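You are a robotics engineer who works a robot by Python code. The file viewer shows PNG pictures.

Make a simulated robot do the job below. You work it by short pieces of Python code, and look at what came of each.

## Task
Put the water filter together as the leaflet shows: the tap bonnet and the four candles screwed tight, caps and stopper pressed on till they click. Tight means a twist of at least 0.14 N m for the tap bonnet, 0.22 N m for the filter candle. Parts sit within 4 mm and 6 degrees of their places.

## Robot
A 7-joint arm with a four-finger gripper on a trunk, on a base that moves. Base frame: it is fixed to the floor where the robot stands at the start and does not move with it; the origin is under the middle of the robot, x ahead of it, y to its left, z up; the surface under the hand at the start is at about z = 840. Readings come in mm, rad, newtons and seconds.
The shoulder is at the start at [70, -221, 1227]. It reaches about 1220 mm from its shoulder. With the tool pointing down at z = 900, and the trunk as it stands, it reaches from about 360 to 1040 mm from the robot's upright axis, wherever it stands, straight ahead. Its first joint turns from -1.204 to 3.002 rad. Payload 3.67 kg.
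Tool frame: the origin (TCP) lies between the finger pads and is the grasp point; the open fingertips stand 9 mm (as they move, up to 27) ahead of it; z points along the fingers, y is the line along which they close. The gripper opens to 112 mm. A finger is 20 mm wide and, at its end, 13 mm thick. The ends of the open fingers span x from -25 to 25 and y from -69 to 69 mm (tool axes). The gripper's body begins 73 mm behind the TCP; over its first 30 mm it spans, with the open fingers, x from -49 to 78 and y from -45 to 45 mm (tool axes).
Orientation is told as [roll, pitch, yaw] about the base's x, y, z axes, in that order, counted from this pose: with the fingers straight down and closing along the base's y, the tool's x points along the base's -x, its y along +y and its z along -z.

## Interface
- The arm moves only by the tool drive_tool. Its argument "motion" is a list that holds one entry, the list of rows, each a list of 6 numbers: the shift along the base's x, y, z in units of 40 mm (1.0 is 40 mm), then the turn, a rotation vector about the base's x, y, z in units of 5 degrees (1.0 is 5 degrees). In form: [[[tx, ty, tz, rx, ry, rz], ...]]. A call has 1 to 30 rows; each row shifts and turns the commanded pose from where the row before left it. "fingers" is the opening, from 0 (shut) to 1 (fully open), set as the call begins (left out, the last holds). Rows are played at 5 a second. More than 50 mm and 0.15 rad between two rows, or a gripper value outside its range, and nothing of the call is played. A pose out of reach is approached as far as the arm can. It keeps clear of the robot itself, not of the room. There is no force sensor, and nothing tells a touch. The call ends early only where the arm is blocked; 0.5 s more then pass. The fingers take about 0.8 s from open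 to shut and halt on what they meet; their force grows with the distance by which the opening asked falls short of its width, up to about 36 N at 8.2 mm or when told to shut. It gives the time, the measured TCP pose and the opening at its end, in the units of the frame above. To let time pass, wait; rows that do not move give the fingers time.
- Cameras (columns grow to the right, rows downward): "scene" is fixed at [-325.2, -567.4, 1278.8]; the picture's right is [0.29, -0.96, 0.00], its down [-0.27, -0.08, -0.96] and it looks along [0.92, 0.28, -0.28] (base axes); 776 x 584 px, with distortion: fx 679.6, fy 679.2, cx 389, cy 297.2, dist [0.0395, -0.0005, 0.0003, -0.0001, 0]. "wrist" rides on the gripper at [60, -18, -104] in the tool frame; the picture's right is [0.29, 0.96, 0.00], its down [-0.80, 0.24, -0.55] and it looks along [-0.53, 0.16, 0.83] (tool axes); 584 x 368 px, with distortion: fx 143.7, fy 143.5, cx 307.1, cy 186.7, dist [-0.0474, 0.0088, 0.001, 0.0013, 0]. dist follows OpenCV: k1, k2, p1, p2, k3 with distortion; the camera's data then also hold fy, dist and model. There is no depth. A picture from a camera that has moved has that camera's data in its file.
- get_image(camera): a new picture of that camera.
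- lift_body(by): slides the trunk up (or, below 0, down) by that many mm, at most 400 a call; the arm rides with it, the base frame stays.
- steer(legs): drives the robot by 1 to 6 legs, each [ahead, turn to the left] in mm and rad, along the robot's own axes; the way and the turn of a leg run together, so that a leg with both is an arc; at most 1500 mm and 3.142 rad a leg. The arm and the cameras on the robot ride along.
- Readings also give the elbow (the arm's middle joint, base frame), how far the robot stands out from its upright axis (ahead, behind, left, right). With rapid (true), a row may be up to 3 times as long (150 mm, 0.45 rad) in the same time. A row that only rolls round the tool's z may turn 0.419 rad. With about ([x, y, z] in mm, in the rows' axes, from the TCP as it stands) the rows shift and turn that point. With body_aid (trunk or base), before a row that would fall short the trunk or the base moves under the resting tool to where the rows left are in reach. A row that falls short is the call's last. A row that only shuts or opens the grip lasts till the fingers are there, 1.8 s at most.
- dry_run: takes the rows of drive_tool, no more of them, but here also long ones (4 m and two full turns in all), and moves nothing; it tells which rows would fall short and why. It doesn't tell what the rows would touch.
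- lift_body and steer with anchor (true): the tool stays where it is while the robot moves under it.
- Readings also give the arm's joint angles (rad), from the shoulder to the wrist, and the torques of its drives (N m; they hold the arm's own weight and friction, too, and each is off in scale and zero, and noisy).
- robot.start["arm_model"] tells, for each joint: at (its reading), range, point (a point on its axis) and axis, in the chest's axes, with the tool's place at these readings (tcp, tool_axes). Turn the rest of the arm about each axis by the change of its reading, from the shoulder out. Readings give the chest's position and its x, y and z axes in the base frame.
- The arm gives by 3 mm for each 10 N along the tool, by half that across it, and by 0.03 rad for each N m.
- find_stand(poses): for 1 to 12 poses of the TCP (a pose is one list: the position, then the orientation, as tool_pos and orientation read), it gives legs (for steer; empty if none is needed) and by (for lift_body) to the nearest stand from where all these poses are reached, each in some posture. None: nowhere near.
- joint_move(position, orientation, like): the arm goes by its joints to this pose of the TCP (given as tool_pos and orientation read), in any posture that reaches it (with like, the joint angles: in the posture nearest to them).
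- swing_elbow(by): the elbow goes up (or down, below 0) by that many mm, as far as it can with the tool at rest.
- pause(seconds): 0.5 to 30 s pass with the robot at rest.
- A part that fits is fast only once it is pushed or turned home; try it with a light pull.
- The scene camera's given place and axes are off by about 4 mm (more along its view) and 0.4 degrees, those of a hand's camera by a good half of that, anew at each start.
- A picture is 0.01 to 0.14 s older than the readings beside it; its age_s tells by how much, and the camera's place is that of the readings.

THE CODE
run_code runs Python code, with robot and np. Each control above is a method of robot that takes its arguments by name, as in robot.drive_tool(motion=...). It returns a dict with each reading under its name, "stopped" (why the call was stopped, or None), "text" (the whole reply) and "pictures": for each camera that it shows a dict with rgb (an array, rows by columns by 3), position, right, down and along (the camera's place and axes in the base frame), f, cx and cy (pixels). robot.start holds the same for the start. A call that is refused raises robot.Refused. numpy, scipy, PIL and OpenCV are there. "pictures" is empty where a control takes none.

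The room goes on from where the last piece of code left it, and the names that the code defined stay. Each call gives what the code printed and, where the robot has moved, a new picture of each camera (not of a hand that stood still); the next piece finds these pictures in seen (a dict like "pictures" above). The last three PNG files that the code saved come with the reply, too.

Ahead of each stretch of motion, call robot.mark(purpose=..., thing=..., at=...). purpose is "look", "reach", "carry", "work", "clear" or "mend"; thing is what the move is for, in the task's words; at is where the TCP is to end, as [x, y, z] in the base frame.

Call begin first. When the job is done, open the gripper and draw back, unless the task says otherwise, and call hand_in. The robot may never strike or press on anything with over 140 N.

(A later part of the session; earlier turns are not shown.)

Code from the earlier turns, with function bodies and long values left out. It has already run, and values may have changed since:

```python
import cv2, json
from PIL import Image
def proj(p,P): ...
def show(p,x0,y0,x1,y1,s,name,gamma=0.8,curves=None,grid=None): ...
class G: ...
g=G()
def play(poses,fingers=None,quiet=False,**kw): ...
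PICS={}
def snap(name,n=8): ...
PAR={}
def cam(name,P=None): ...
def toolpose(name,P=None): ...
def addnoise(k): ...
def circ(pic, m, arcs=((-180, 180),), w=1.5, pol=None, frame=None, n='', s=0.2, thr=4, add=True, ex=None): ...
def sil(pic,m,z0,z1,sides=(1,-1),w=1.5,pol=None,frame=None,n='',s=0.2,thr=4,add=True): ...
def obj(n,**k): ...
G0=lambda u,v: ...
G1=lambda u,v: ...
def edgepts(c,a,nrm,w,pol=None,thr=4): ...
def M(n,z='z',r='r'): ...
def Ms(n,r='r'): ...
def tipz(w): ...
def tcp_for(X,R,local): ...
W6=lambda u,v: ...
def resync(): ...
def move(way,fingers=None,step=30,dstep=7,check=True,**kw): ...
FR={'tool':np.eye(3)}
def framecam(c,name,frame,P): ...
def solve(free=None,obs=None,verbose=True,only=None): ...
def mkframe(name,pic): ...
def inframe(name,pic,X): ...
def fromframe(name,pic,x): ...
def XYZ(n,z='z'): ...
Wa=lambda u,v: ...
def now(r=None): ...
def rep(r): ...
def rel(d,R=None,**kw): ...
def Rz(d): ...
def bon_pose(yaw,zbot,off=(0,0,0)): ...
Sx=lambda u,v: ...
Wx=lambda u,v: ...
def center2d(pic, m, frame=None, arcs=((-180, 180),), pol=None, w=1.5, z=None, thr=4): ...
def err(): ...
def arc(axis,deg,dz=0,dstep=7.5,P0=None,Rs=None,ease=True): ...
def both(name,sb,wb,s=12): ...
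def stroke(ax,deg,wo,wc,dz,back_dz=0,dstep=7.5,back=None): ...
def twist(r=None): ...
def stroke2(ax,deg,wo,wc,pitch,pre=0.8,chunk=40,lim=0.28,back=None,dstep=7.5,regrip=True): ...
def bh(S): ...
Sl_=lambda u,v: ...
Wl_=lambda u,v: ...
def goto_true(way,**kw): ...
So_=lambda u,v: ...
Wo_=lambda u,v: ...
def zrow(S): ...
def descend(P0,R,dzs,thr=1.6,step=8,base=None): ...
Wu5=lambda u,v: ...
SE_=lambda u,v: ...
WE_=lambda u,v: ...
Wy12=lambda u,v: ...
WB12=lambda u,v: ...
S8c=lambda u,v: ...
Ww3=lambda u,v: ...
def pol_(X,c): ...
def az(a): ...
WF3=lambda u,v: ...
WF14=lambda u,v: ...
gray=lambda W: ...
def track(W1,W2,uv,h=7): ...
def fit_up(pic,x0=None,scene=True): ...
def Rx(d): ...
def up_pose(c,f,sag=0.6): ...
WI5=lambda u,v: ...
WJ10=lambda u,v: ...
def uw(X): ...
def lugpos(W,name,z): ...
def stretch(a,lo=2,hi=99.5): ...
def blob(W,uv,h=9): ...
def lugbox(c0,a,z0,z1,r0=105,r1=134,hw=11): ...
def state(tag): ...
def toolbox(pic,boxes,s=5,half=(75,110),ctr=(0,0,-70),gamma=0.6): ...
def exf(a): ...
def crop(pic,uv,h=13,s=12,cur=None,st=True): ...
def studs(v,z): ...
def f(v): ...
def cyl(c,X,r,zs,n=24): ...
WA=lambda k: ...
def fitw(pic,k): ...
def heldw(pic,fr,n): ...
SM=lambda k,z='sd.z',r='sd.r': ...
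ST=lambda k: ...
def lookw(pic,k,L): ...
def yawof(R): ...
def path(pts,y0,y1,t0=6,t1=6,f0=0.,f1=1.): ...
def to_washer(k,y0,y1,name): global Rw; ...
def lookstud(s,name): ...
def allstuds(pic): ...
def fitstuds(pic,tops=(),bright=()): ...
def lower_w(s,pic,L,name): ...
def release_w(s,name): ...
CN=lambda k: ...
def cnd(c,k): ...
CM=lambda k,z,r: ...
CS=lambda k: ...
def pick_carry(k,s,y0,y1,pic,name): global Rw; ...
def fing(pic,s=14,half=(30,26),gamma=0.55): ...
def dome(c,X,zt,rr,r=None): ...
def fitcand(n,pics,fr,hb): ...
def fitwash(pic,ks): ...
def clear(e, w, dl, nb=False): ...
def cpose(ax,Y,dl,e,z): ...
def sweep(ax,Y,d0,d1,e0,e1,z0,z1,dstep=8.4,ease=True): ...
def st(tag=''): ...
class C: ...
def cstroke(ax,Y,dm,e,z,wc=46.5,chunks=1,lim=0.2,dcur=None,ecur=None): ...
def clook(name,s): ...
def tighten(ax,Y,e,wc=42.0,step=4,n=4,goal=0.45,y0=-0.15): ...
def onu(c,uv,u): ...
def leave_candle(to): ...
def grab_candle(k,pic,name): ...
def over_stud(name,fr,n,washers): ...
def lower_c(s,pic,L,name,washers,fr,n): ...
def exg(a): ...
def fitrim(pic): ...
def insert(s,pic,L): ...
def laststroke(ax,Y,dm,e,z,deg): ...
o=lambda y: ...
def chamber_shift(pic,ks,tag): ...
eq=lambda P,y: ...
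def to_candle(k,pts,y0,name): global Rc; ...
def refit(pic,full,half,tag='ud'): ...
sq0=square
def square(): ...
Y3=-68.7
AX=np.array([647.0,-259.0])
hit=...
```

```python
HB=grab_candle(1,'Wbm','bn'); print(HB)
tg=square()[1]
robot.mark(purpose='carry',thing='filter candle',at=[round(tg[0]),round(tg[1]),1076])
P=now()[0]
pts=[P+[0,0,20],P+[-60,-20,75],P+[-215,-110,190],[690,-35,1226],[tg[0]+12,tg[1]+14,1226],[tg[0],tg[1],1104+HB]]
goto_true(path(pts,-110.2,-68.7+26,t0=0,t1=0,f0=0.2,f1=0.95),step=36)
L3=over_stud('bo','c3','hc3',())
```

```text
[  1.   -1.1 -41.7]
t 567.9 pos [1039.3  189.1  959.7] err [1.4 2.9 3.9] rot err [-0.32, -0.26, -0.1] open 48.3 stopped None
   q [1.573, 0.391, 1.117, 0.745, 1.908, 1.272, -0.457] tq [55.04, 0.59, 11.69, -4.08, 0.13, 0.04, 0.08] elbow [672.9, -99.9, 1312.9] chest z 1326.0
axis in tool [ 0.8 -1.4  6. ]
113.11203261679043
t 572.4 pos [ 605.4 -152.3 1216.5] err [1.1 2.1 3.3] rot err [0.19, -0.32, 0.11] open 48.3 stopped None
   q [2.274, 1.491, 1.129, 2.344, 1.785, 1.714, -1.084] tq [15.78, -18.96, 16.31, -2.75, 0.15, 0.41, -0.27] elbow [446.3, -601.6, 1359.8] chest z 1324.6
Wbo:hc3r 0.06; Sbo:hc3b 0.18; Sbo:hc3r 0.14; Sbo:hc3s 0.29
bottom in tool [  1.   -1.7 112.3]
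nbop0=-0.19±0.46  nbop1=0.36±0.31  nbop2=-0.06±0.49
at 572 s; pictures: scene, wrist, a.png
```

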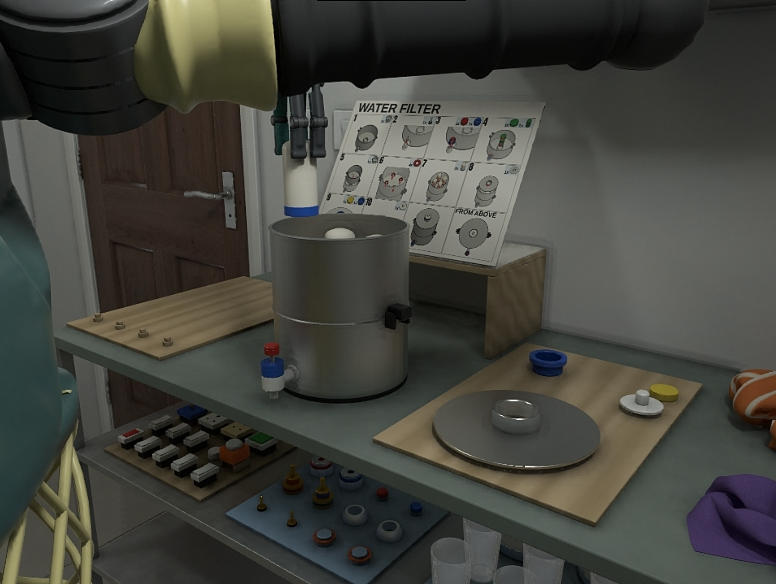

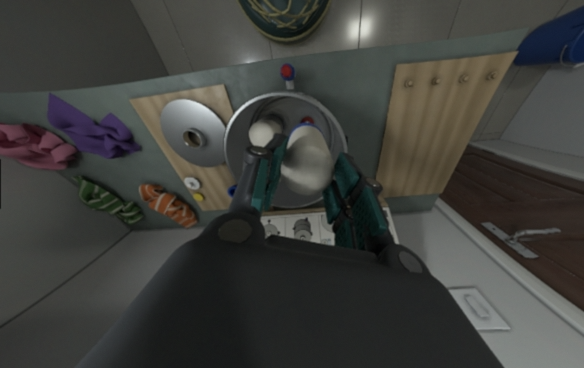

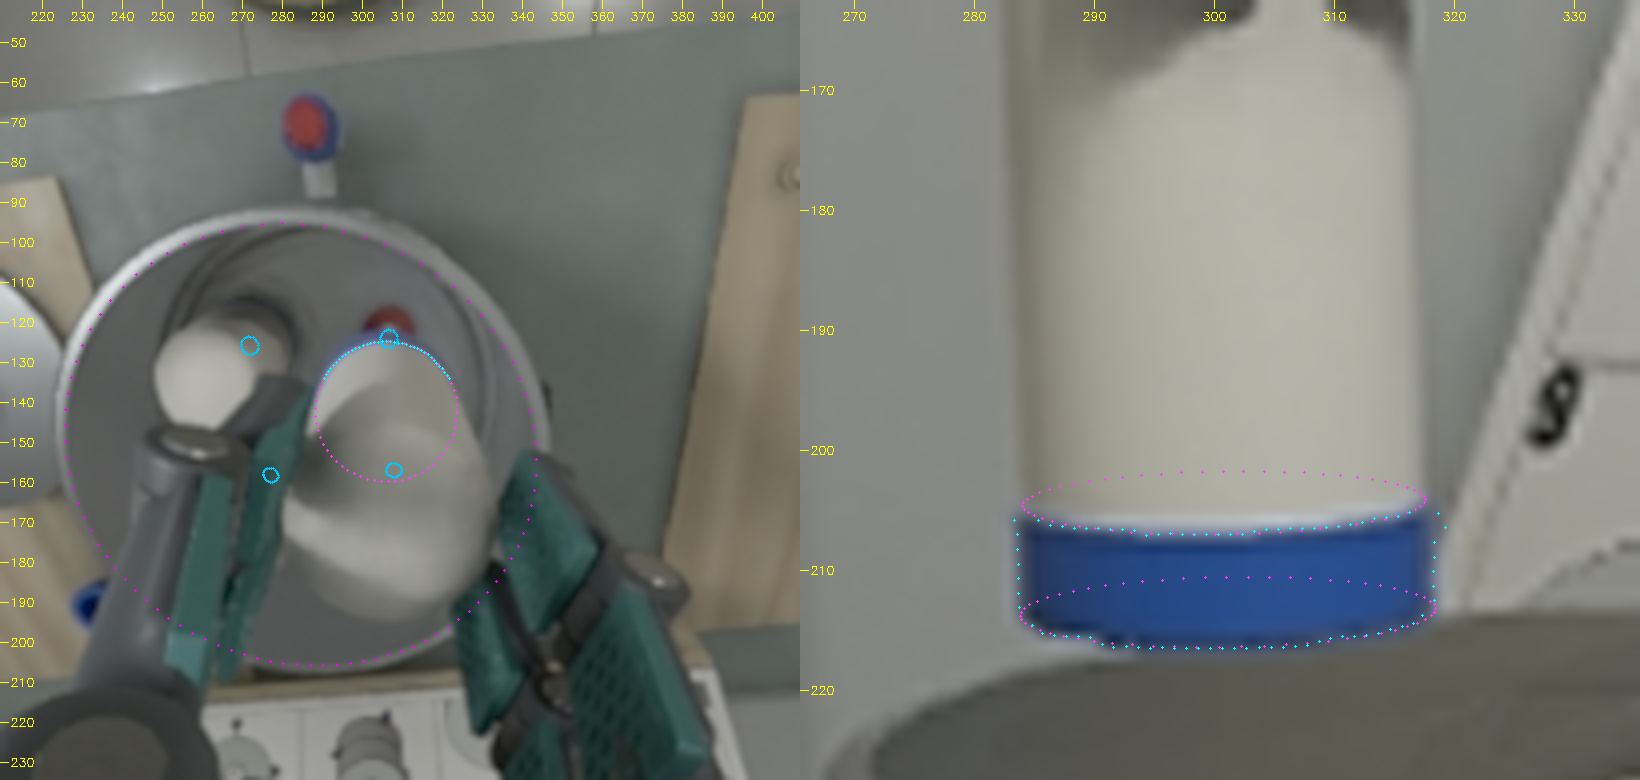

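```python
sil('Sbo',['ue.x','ue.y','uc.rw'],1000,1070,n='ucsil',thr=2); circ('Sbo',['ue.x','ue.y','uc.z','uc.r'],((-80,80),),pol=1,w=1.5,n='ucin',thr=2)
refit('Wbo',(),(1,),tag='ue')
def square():
    q=sq0().copy()
    q[1,:2]+=0.7*np.array([PAR[f'ue1.{a}']-PAR[f'wz1.{a}'] for a in 'xy'])+0.3*np.array([PAR['ue.'+a]-PAR['uc.'+a] for a in 'xy'])
    return q
print(square()[1]); L3=FR['c3']@XYZ('hc3'); print(L3)
lower_c(1,'Wbo',L3,'bp',(),'c3','hc3'); refit('Wbp',(),(),tag='ue')
T,R=toolpose('Wbp'); print(T+R@L3)
```

```text
Wbo:hc3r 0.06; Sbo:hc3b 0.18; Sbo:hc3r 0.15; Sbo:hc3s 0.29; Sbo:ucsil 0.22; Sbo:ucin 0.40; Wbo:wz1 0.16; Wbo:ucin 0.20
rim [-0.08, 0.09] [(1, [0.48, 0.22])]
nbop0=-0.32±0.34  nbop1=0.30±0.26  nbop2=-0.14±0.45
[ 606.5 -151.7  970.9]
[  1.   -1.7 112.1]
[   2.7    0.5 -128.8]
t 574.0 pos [ 608.3 -152.5 1087.9] err [1.2 1.4 3.5] rot err [0.16, -0.3, 0.03] open 48.3 stopped None
   q [2.126, 1.511, 0.963, 2.368, 1.55, 1.506, -1.093] tq [17.58, -15.26, 16.75, 1.43, 0.02, 0.52, 0.03] elbow [444.4, -606.2, 1339.4] chest z 1324.6
bottom [ 607.  -152.8  975.7] stud [ 606.5 -151.7  970.9]
nbpp0=0.00±0.00  nbpp1=0.00±0.00  nbpp2=0.00±0.00
Wbp:ucin 0.29
rim [-0.18, -0.01] [(1, [0.39, 0.15])]
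nbpp0=0.00±0.29  nbpp1=0.65±0.25  nbpp2=-0.80±0.37
[ 607.  -152.1  974.9]
at 574 s; pictures: scene, wrist, a.png
```

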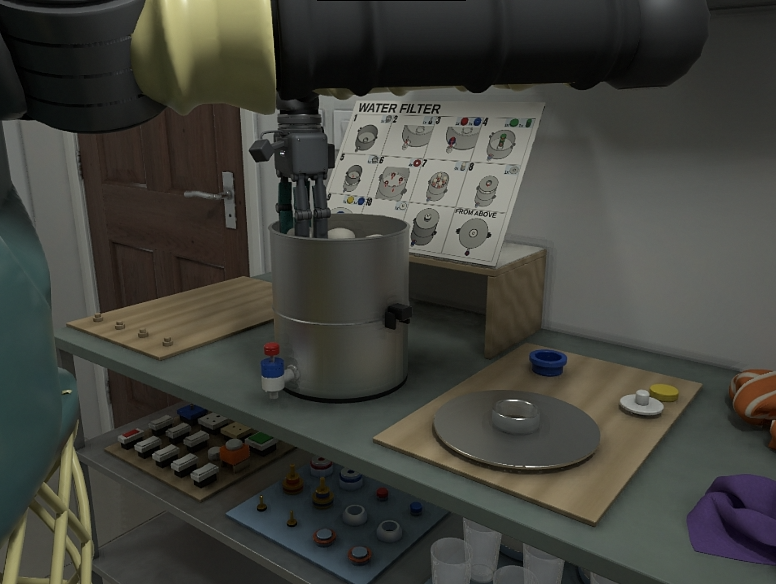

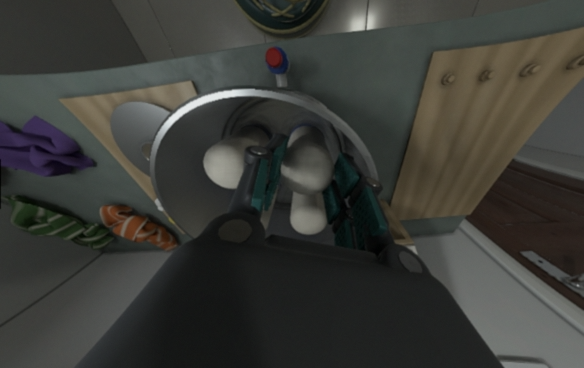

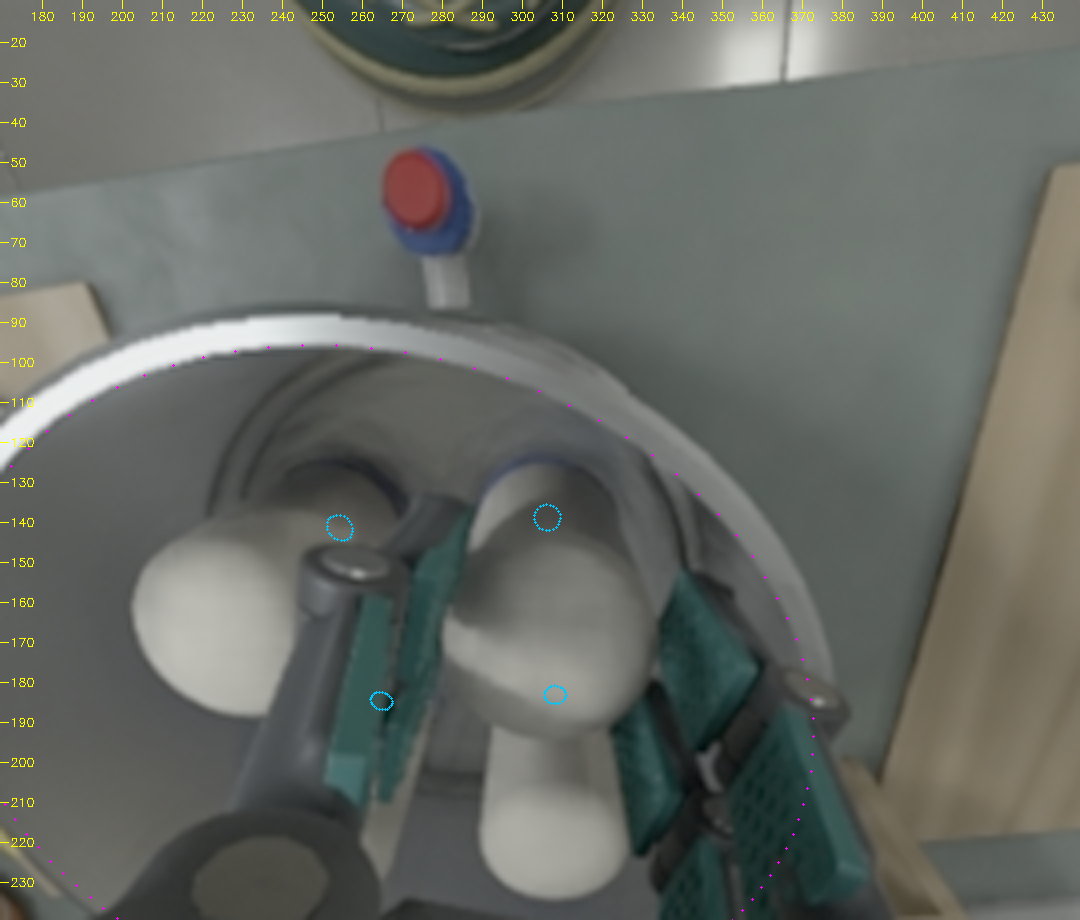

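```python
B=insert(1,'Wbp',L3)
```

```text
bottom [ 607.  -152.1  974.9] shift [-0.6  0.3 -4. ]
-3.0457982796746137 pos [ 607.  -151.9 1085. ] err [0.5 1.7 3.6] give 0.2 rot [0.21, -0.35, 0.06] tq [16.31, -15.52, 16.33, 1.24, 0.03, 0.55, -0.05] 48.3 None
-7.045798279674614 pos [ 607.1 -151.4 1080.2] err [0.6 2.1 2.8] give -0.7 rot [0.2, -0.38, 0.09] tq [17.26, -14.42, 16.21, 2.19, 0.09, 0.37, 0.1] 48.3 None
-10.045798279674614 pos [ 606.3 -151.7 1078.2] err [-0.1  1.9  3.9] give 0.4 rot [0.19, -0.32, 0.08] tq [15.54, -15.23, 17.1, 1.03, -0.02, 0.0, -0.18] 48.3 None
-12.545798279674614 pos [ 606.3 -151.6 1078.2] err [-0.1  2.   6.3] give 2.9 rot [0.19, -0.32, 0.08] tq [14.85, -15.96, 14.13, 1.76, -0.12, -0.06, 0.0] 48.3 None
bottom [ 605.1 -151.9  966. ]
at 576 s; pictures: scene, wrist
```

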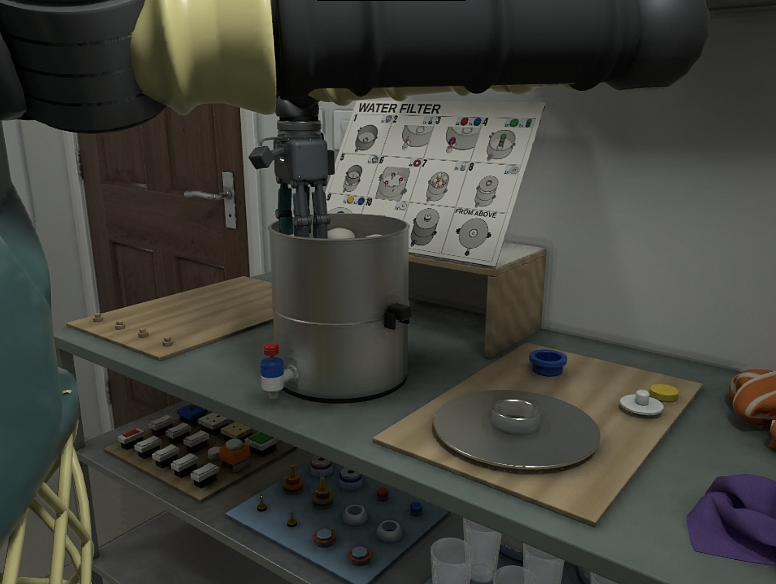

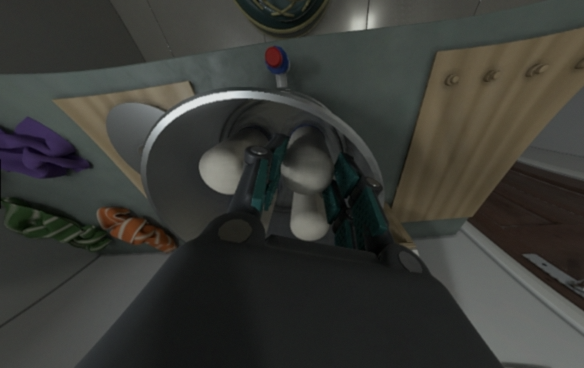

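```python
robot.mark(purpose='work',thing='filter candle',at=[606,-152,1074])
Y1=-68.7; print(g.P,yawof(g.R))
play(arc(g.P[:2].copy()+[-0.4,0],-53,1.0,dstep=8.4),quiet=True); C.tot=53.; st('first')
AX=np.array([605.7,-153.6])
hit=cstroke(AX,Y1,53,-8.5,1072.0,dcur=-27,ecur=0,lim=0.24)
clook('bq',1); T,R=toolpose('Wbq'); print('stud axis in tool',R.T@(np.r_[square()[1][:2],1072]-T))
```

```text
[ 606.4 -153.6 1071.9] -42.7
first tq7 -0.12 yawerr 0.19 err [0.  2.7 3.8] open 48.3 tq [17.34, -17.03, 16.83, 0.82, -0.58, -0.4] None
total 159 free [1.3 2.3 3.9] tq7 -0.19 yawerr -0.04 err [1.5 2.5 3.7] open 49.1 tq [16.76, -17.16, 15.34, 1.64, -0.36, 0.25] None
stud axis in tool [ 7.5 -0.4  2.5]
at 586 s; pictures: scene, wrist, a.png
```

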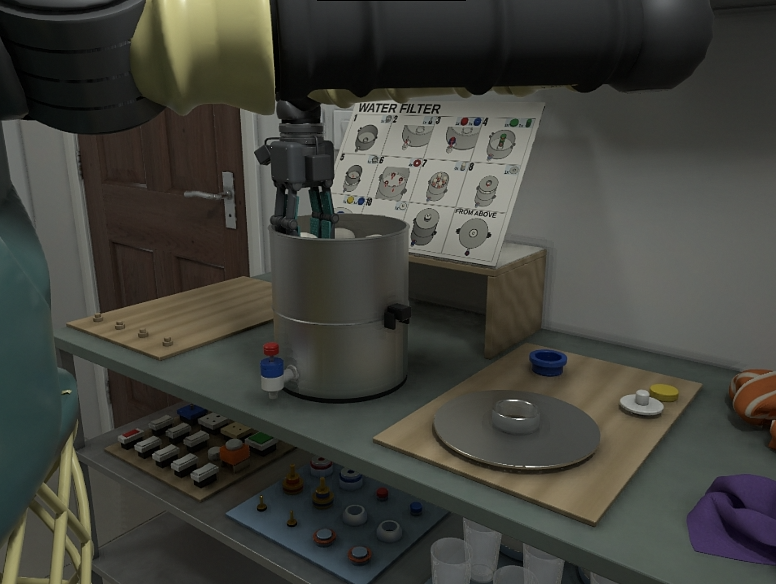

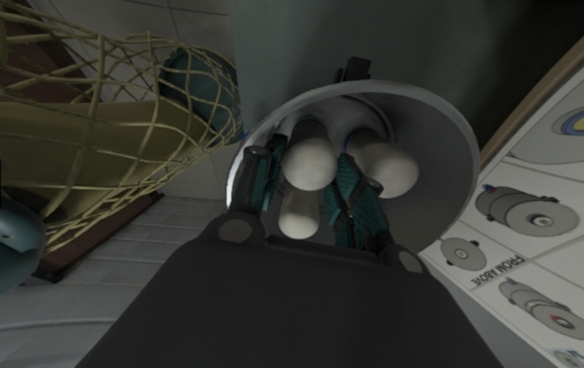

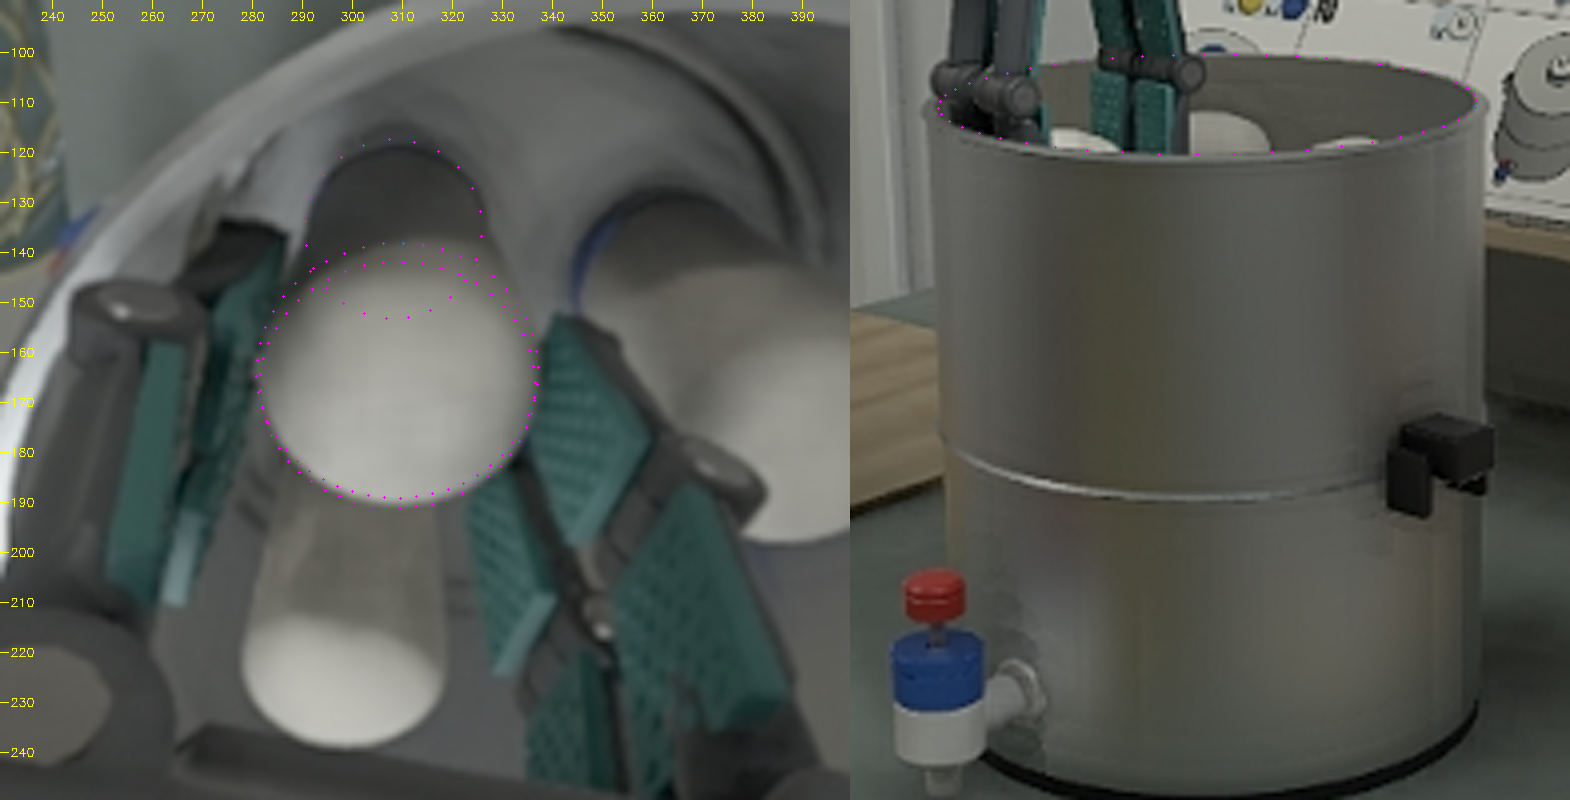

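```python
def potshift(name,ref='Sbo'):
    out=[]
    for box in ((258,338,290,400),(383,298,415,332),(300,385,395,405),(395,212,415,240)):
        a,b=[PICS[k]['rgb'][box[1]:box[3],box[0]:box[2]].mean(2).astype(np.float32) for k in (ref,'S'+name)]
        wm=np.eye(2,3,dtype=np.float32)
        try: cv2.findTransformECC(a,b,wm,cv2.MOTION_TRANSLATION,(3,60,1e-5),None,1); out.append(wm[:,2].round(2).tolist())
        except Exception as e: out.append(None)
    print('px shift tap, lug, foot, rim',out)
potshift('bq'); potshift('bo','SQ')
AX=np.array([605.4,-153.4])
for i in range(4):
    hit=cstroke(AX,Y1,53,-8.5,1071.2,lim=0.24)
    if hit: break
clook('br',1); potshift('br')
```

```text
px shift tap, lug, foot, rim [[-0.4399999976158142, -0.07000000029802322], [-0.46000000834465027, 0.12999999523162842], [-0.23000000417232513, 0.019999999552965164], [0.019999999552965164, 0.05999999865889549]]
px shift tap, lug, foot, rim [[0.019999999552965164, -0.0], [0.17000000178813934, 0.0], [-0.009999999776482582, -0.009999999776482582], [-0.03999999910593033, 0.07000000029802322]]
total 265 free [1.3 2.7 3.3] tq7 -0.01 yawerr -0.0 err [0.7 2.3 3.1] open 48.9 tq [16.4, -16.56, 14.9, 2.37, -0.07, 0.02] None
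total 371 free [1.1 2.6 2.7] tq7 0.01 yawerr -0.12 err [0.8 2.4 4.1] open 49.1 tq [15.39, -18.89, 15.31, 1.16, -0.16, 0.16] None
total 477 free [0.8 2.6 2.5] tq7 0.02 yawerr 0.25 err [0.6 2.1 4.2] open 48.8 tq [16.57, -19.79, 15.63, 0.87, -0.25, 0.2] None
total 583 free [2.8 2.9 2.4] tq7 -0.06 yawerr 0.27 err [0.2 3.1 3.2] open 48.8 tq [14.85, -20.62, 15.69, -0.04, -0.35, 0.26] None
px shift tap, lug, foot, rim [[-0.550000011920929, -0.10000000149011612], [-0.5299999713897705, 0.1599999964237213], [-0.25999999046325684, 0.05000000074505806], [-0.009999999776482582, 0.07999999821186066]]
at 616 s; pictures: scene, wrist, a.png
```

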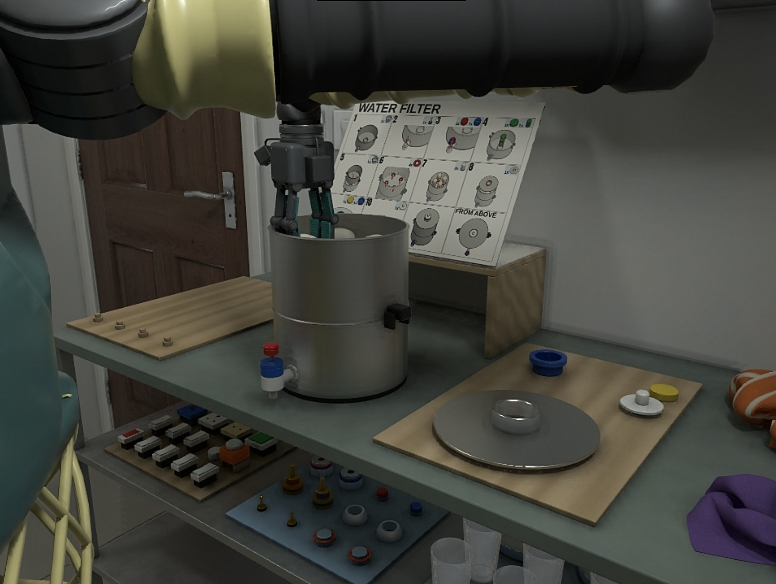

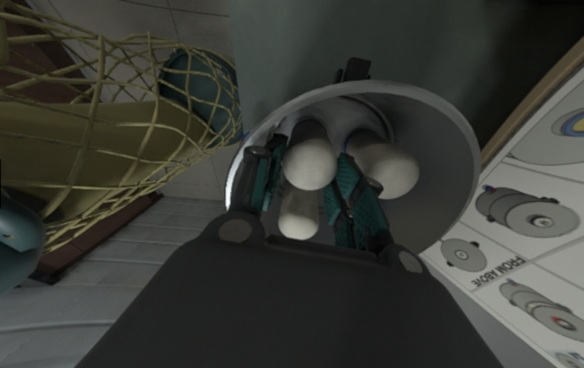

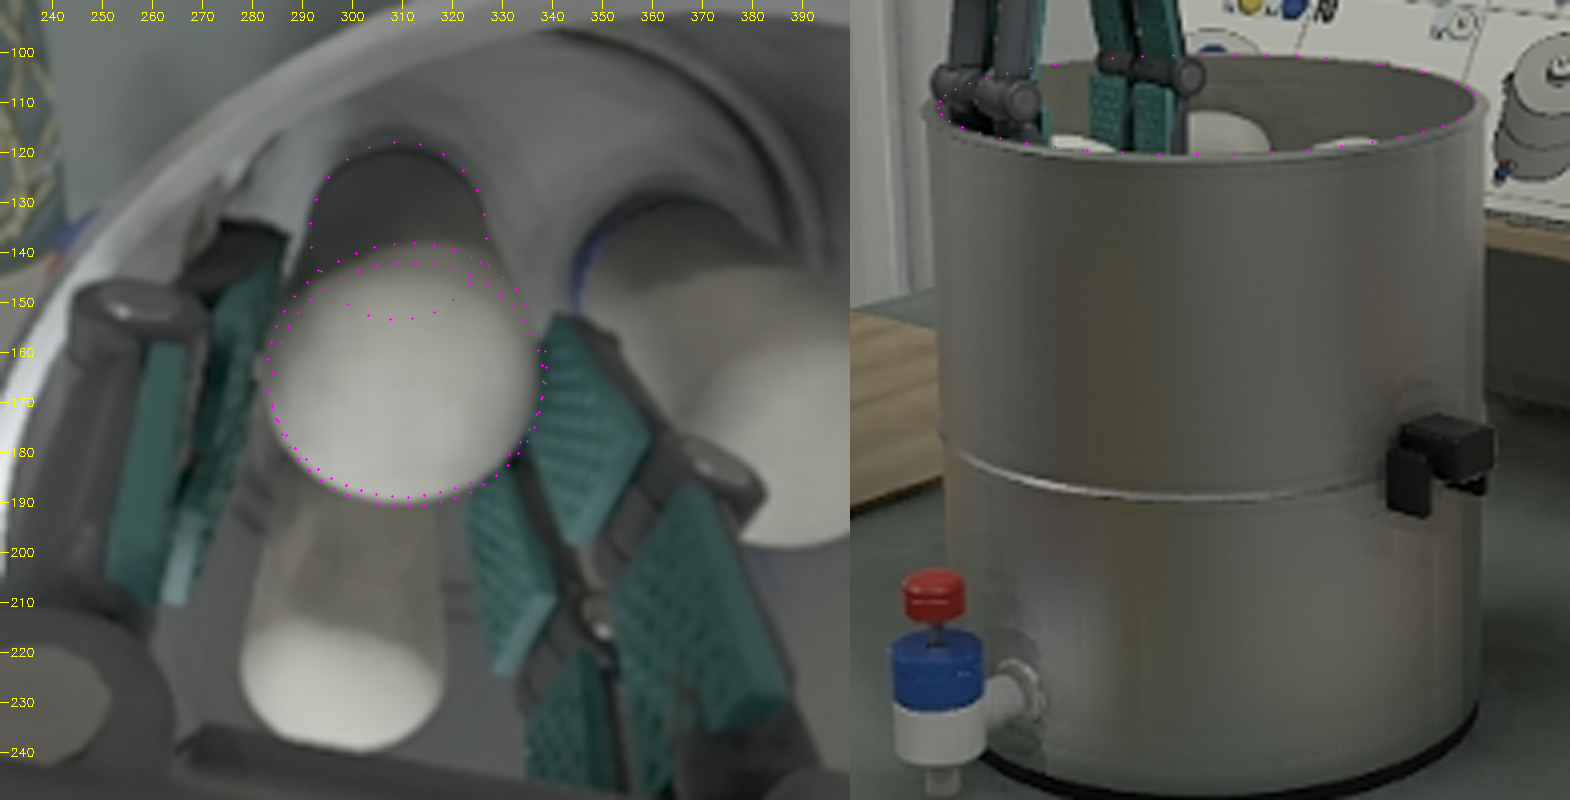

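```python
AX=np.array([605.1,-153.7])
for i in range(4):
    hit=cstroke(AX,Y1,53,-8.5,1071.0,lim=0.24)
    if hit: break
if not hit:
    t,y0=laststroke(AX,Y1,53,-8.5,1070.8,88)
    if t[0]>0.15 or t[1]>0.4: tighten(AX,Y1,-8.5,step=2.5,n=4,goal=0.45,y0=0.05)
clook('bs',1); potshift('bs')
```

```text
total 689 free [1.2 2.4 2.2] tq7 -0.02 yawerr -0.1 err [0.4 2.7 3.6] open 49.2 tq [15.01, -21.15, 15.59, 0.64, -0.25, 0.25] None
total 795 free [0.7 2.6 3.3] tq7 0.0 yawerr 0.12 err [1.6 3.3 4.1] open 49.3 tq [15.35, -20.44, 13.78, 0.38, 0.04, 0.33] None
total 901 free [0.3 2.6 2. ] tq7 0.09 yawerr 0.21 err [1.5 3.  2.5] open 49.5 tq [16.19, -22.01, 15.96, -0.05, -0.54, 0.78] None
total 1007 free [0.2 1.6 2.8] tq7 -0.08 yawerr 0.1 err [1.1 2.5 4.3] open 49.4 tq [14.41, -21.46, 14.2, 1.14, -0.38, 0.2] None
total 1095 free [0.1 1.8 3.1] yaw 0.03 tq7 0.21 yawerr 0.22 err [1.  3.9 3.2] open 48.8 tq [14.33, -21.89, 13.26, 1.67, -0.41, 0.77] None
firm tq7 -0.23 yawerr 0.23 err [1.  3.9 3.3] open 48.8 tq [14.5, -20.61, 14.12, 0.46, -0.01, 0.52] None
d=-37.5 tq7 0.54 yawerr 0.99 err [1.2 3.7 3. ] open 48.8 tq [15.07, -21.93, 12.76, 0.64, -0.94, 0.62] None
   twist about 0.56
px shift tap, lug, foot, rim [[-0.550000011920929, -0.10999999940395355], [-0.550000011920929, 0.1599999964237213], [-0.25999999046325684, 0.05000000074505806], [-0.009999999776482582, 0.03999999910593033]]
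at 656 s; pictures: scene, wrist, a.png
```

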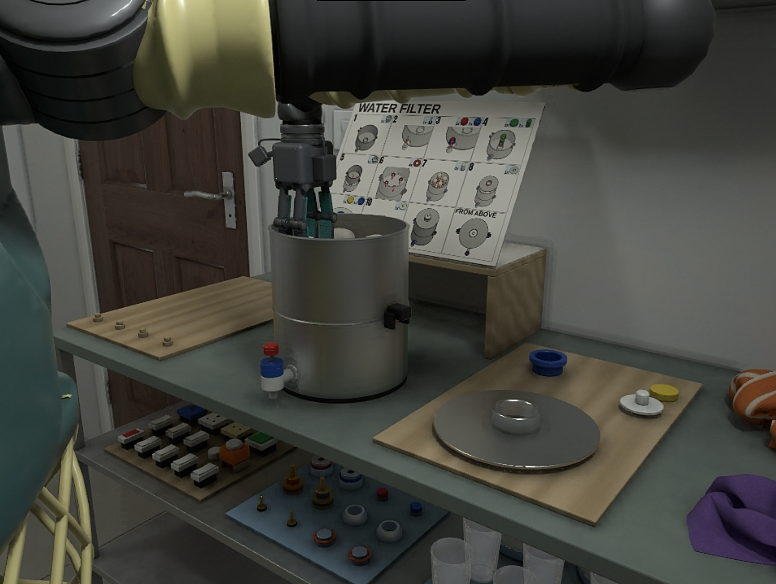

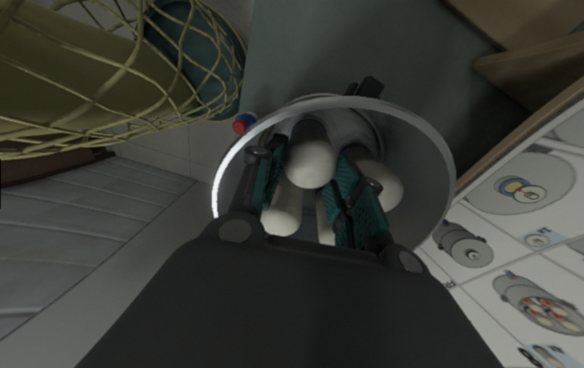

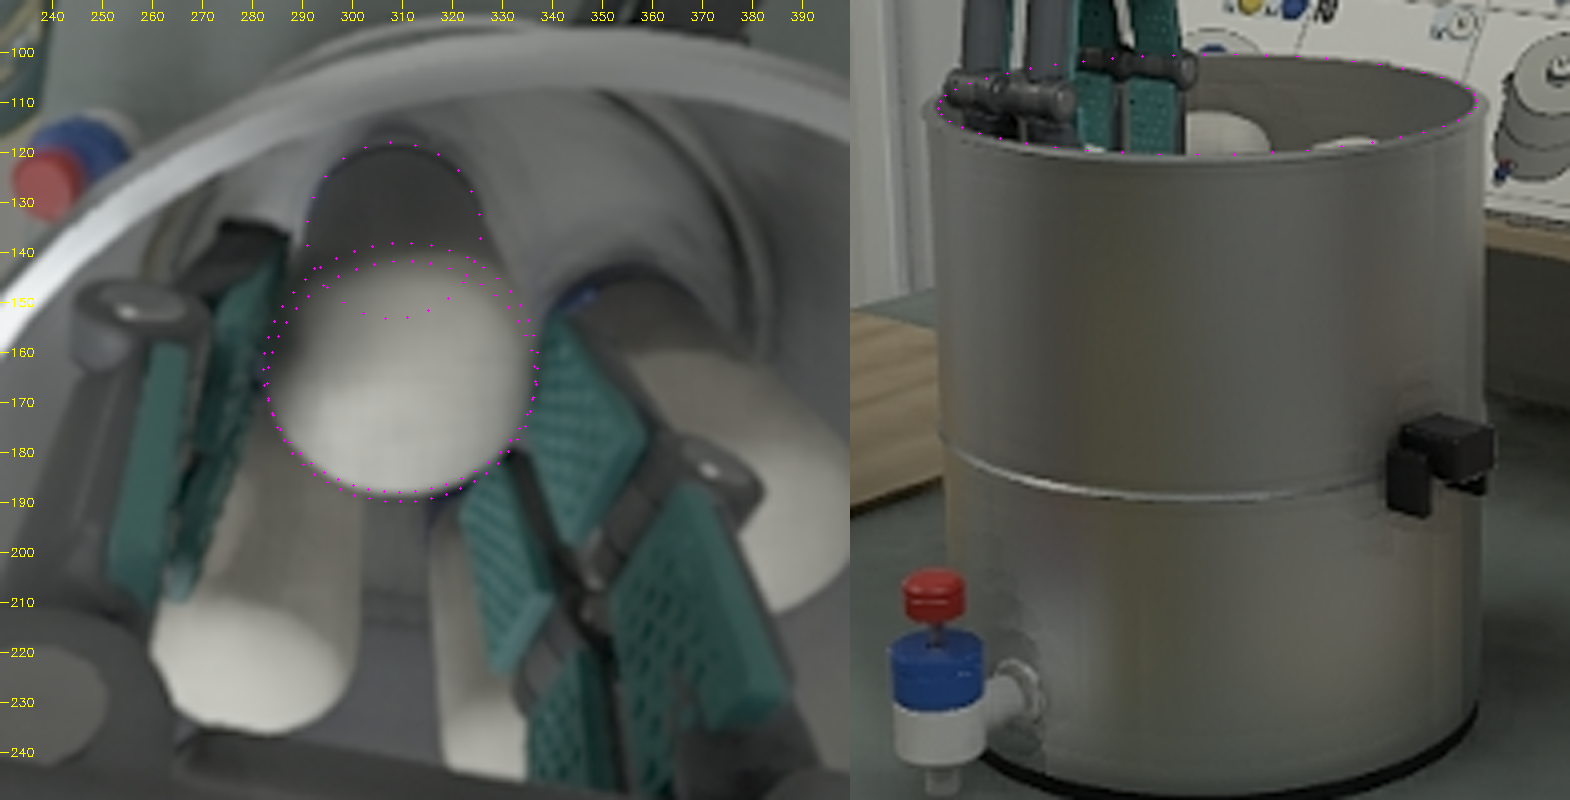

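```python
C.d-=1.5; play([cpose(AX,Y1,C.d,-8.5,g.P[2])],quiet=True); st('confirm')
robot.mark(purpose='clear',thing='filter candle',at=[600,-200,1160])
play([(g.P,g.R)]*2+[(g.P+d,g.R) for d in ([0,0,6],[0,0,18],[0,0,38],[0,-4,60],[-2,-18,78],[-3,-30,86])],55)
S,W=snap('bt',8); addnoise('bt'); c=cam('Wbt')
show(W,180,30,440,260,4.5,'a.png',gamma=0.6,curves=sum([dome(c,sq0()[k],1066,10.5)[:2] for k in range(4)],[])+cyl(c,XYZ('uc'),101.8,[PAR['uc.z']],n=120))
cs=cam('Sbt')
show(S,262,205,417,250,10,'b.png',curves=sum([dome(cs,sq0()[k],1066,10.5)[2:] for k in range(4)],[]))
show(S,425,330,700,480,5.5,'c.png',grid=10)
```

```text
confirm tq7 0.54 yawerr 1.14 err [2.2 3.5 2.9] open 48.8 tq [14.07, -21.45, 13.34, 0.03, 0.05, 0.75] None
t 658.5 pos [ 601.3 -188.2 1158. ] err [1.7 3.5 2.1] rot err [0.03, -0.57, 0.03] open 55.2 stopped None
   q [2.519, 1.614, 0.796, 2.377, 1.662, 1.712, -0.021] tq [12.92, -25.99, 14.89, -0.53, 0.1, 0.35, 0.0] elbow [412.1, -625.6, 1309.7] chest z 1319.0
at 659 s; pictures: scene, wrist, a.png, b.png, c.png
```

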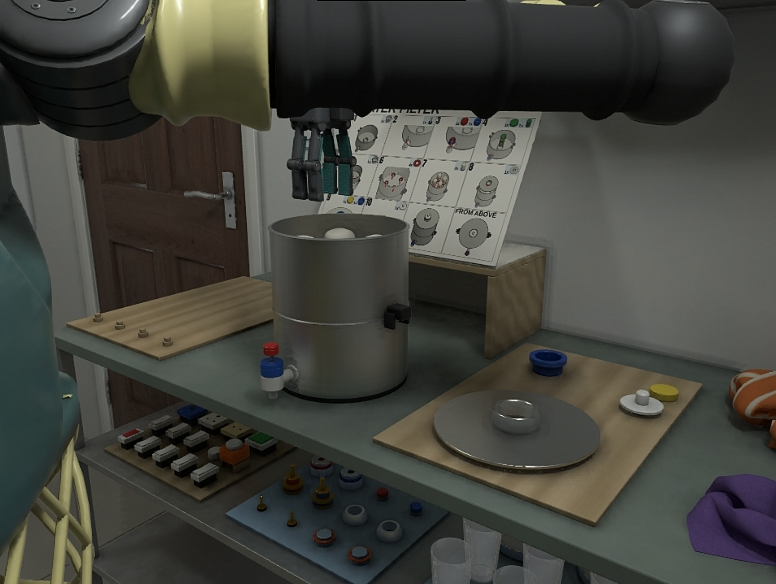

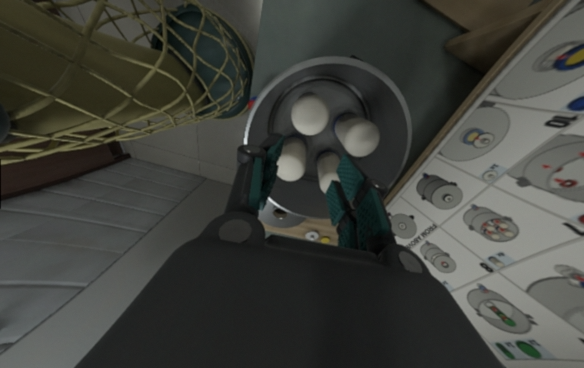

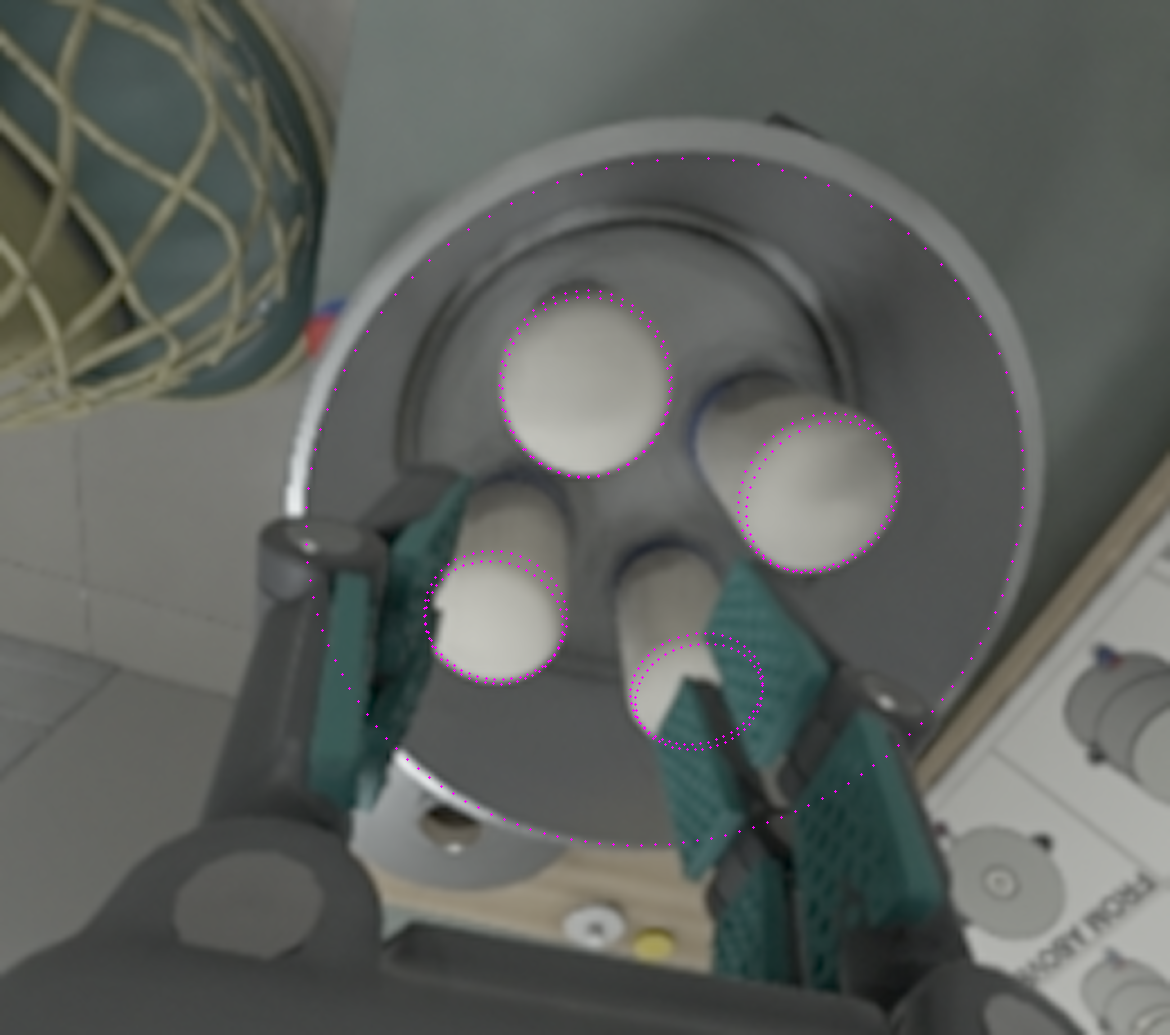

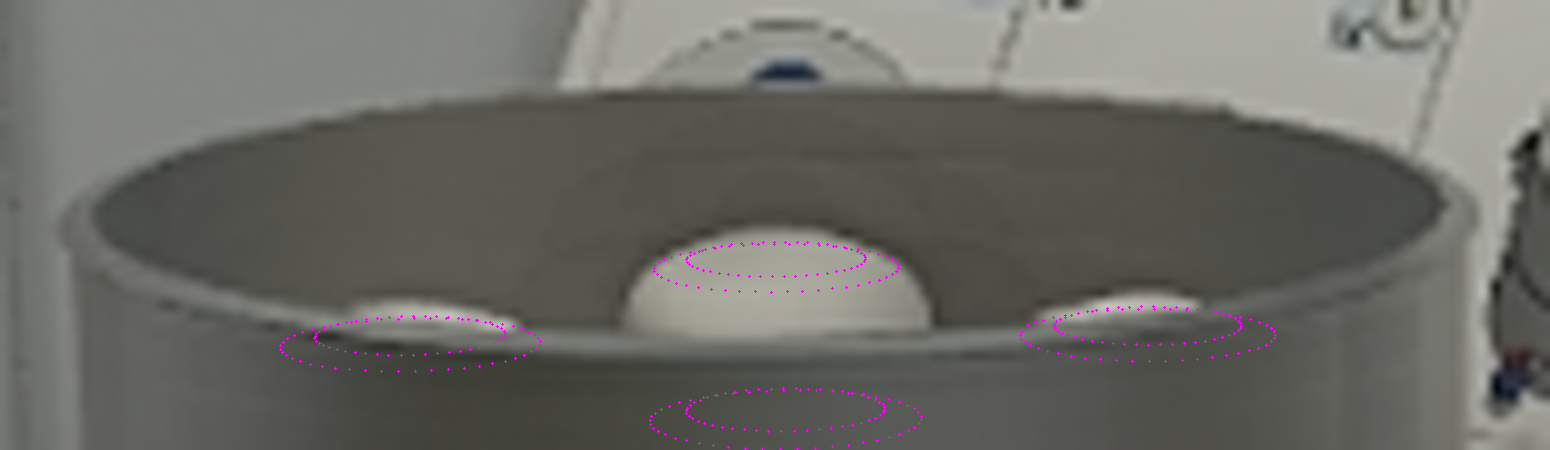

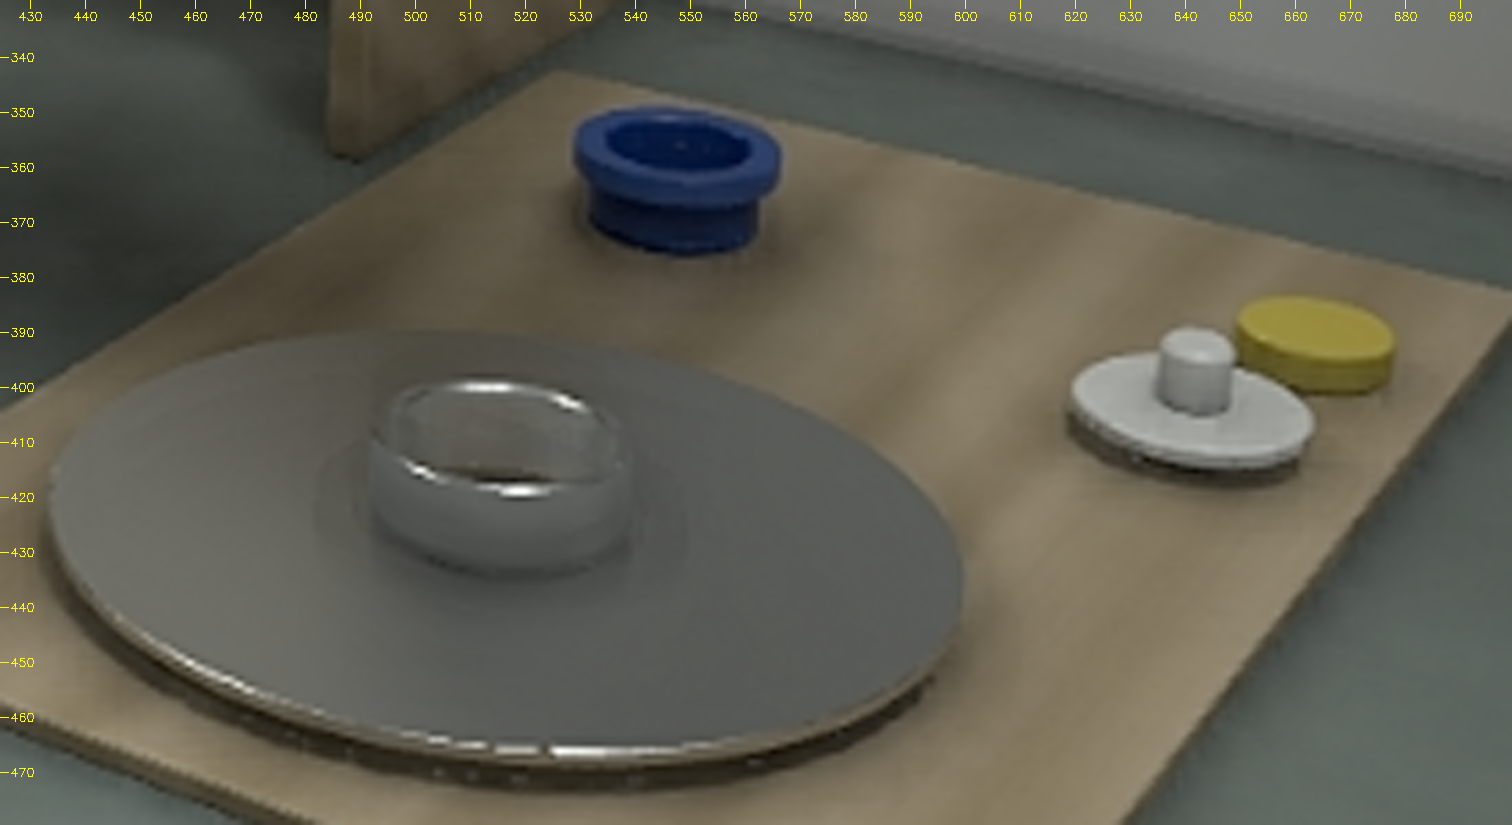

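```python
obj('ld',x=498,y=-494,z=861,r=107.5,zn=882,rn=31,ri=25.5)
def ldc(c): return cyl(c,XYZ('ld'),PAR['ld.r'],[PAR['ld.z']],n=100)+cyl(c,XYZ('ld'),PAR['ld.rn'],[0,PAR['ld.zn']],n=50)[1:]+cyl(c,XYZ('ld'),PAR['ld.ri'],[0,0,PAR['ld.zn']],n=50)[2:]
ims=[]
for pic in ('Wbg','Wbh','Was','Wbo','W1','Wu'):
    c=cam(pic); u=proj(c,[[498,-494,870]])[0]; print(pic,u)
    a=show(PICS[pic],u[0]-55,u[1]-55,u[0]+55,u[1]+55,4.5,None,gamma=0.7,curves=ldc(c)) if 0<u[0]<584 and 0<u[1]<368 else np.zeros((5,5,3),np.uint8)
    ims.append(np.pad(a[:495,:495],((0,495-min(495,a.shape[0])),(0,495-min(495,a.shape[1])),(0,0))))
Image.fromarray(np.vstack([np.hstack(ims[:3]),np.hstack(ims[3:])])).save('a.png')
show(PICS['Sbt'],425,380,610,480,8,'b.png',grid=10,curves=ldc(cam('Sbt')))
```

```text
Wbg [207.  107.4]
Wbh [171.6 114.1]
Was [440.3 121.1]
Wbo [193.5 137.1]
W1 [439.6  26.3]
Wu [ 609.9 -175.9]
at 659 s; pictures: a.png, b.png
```

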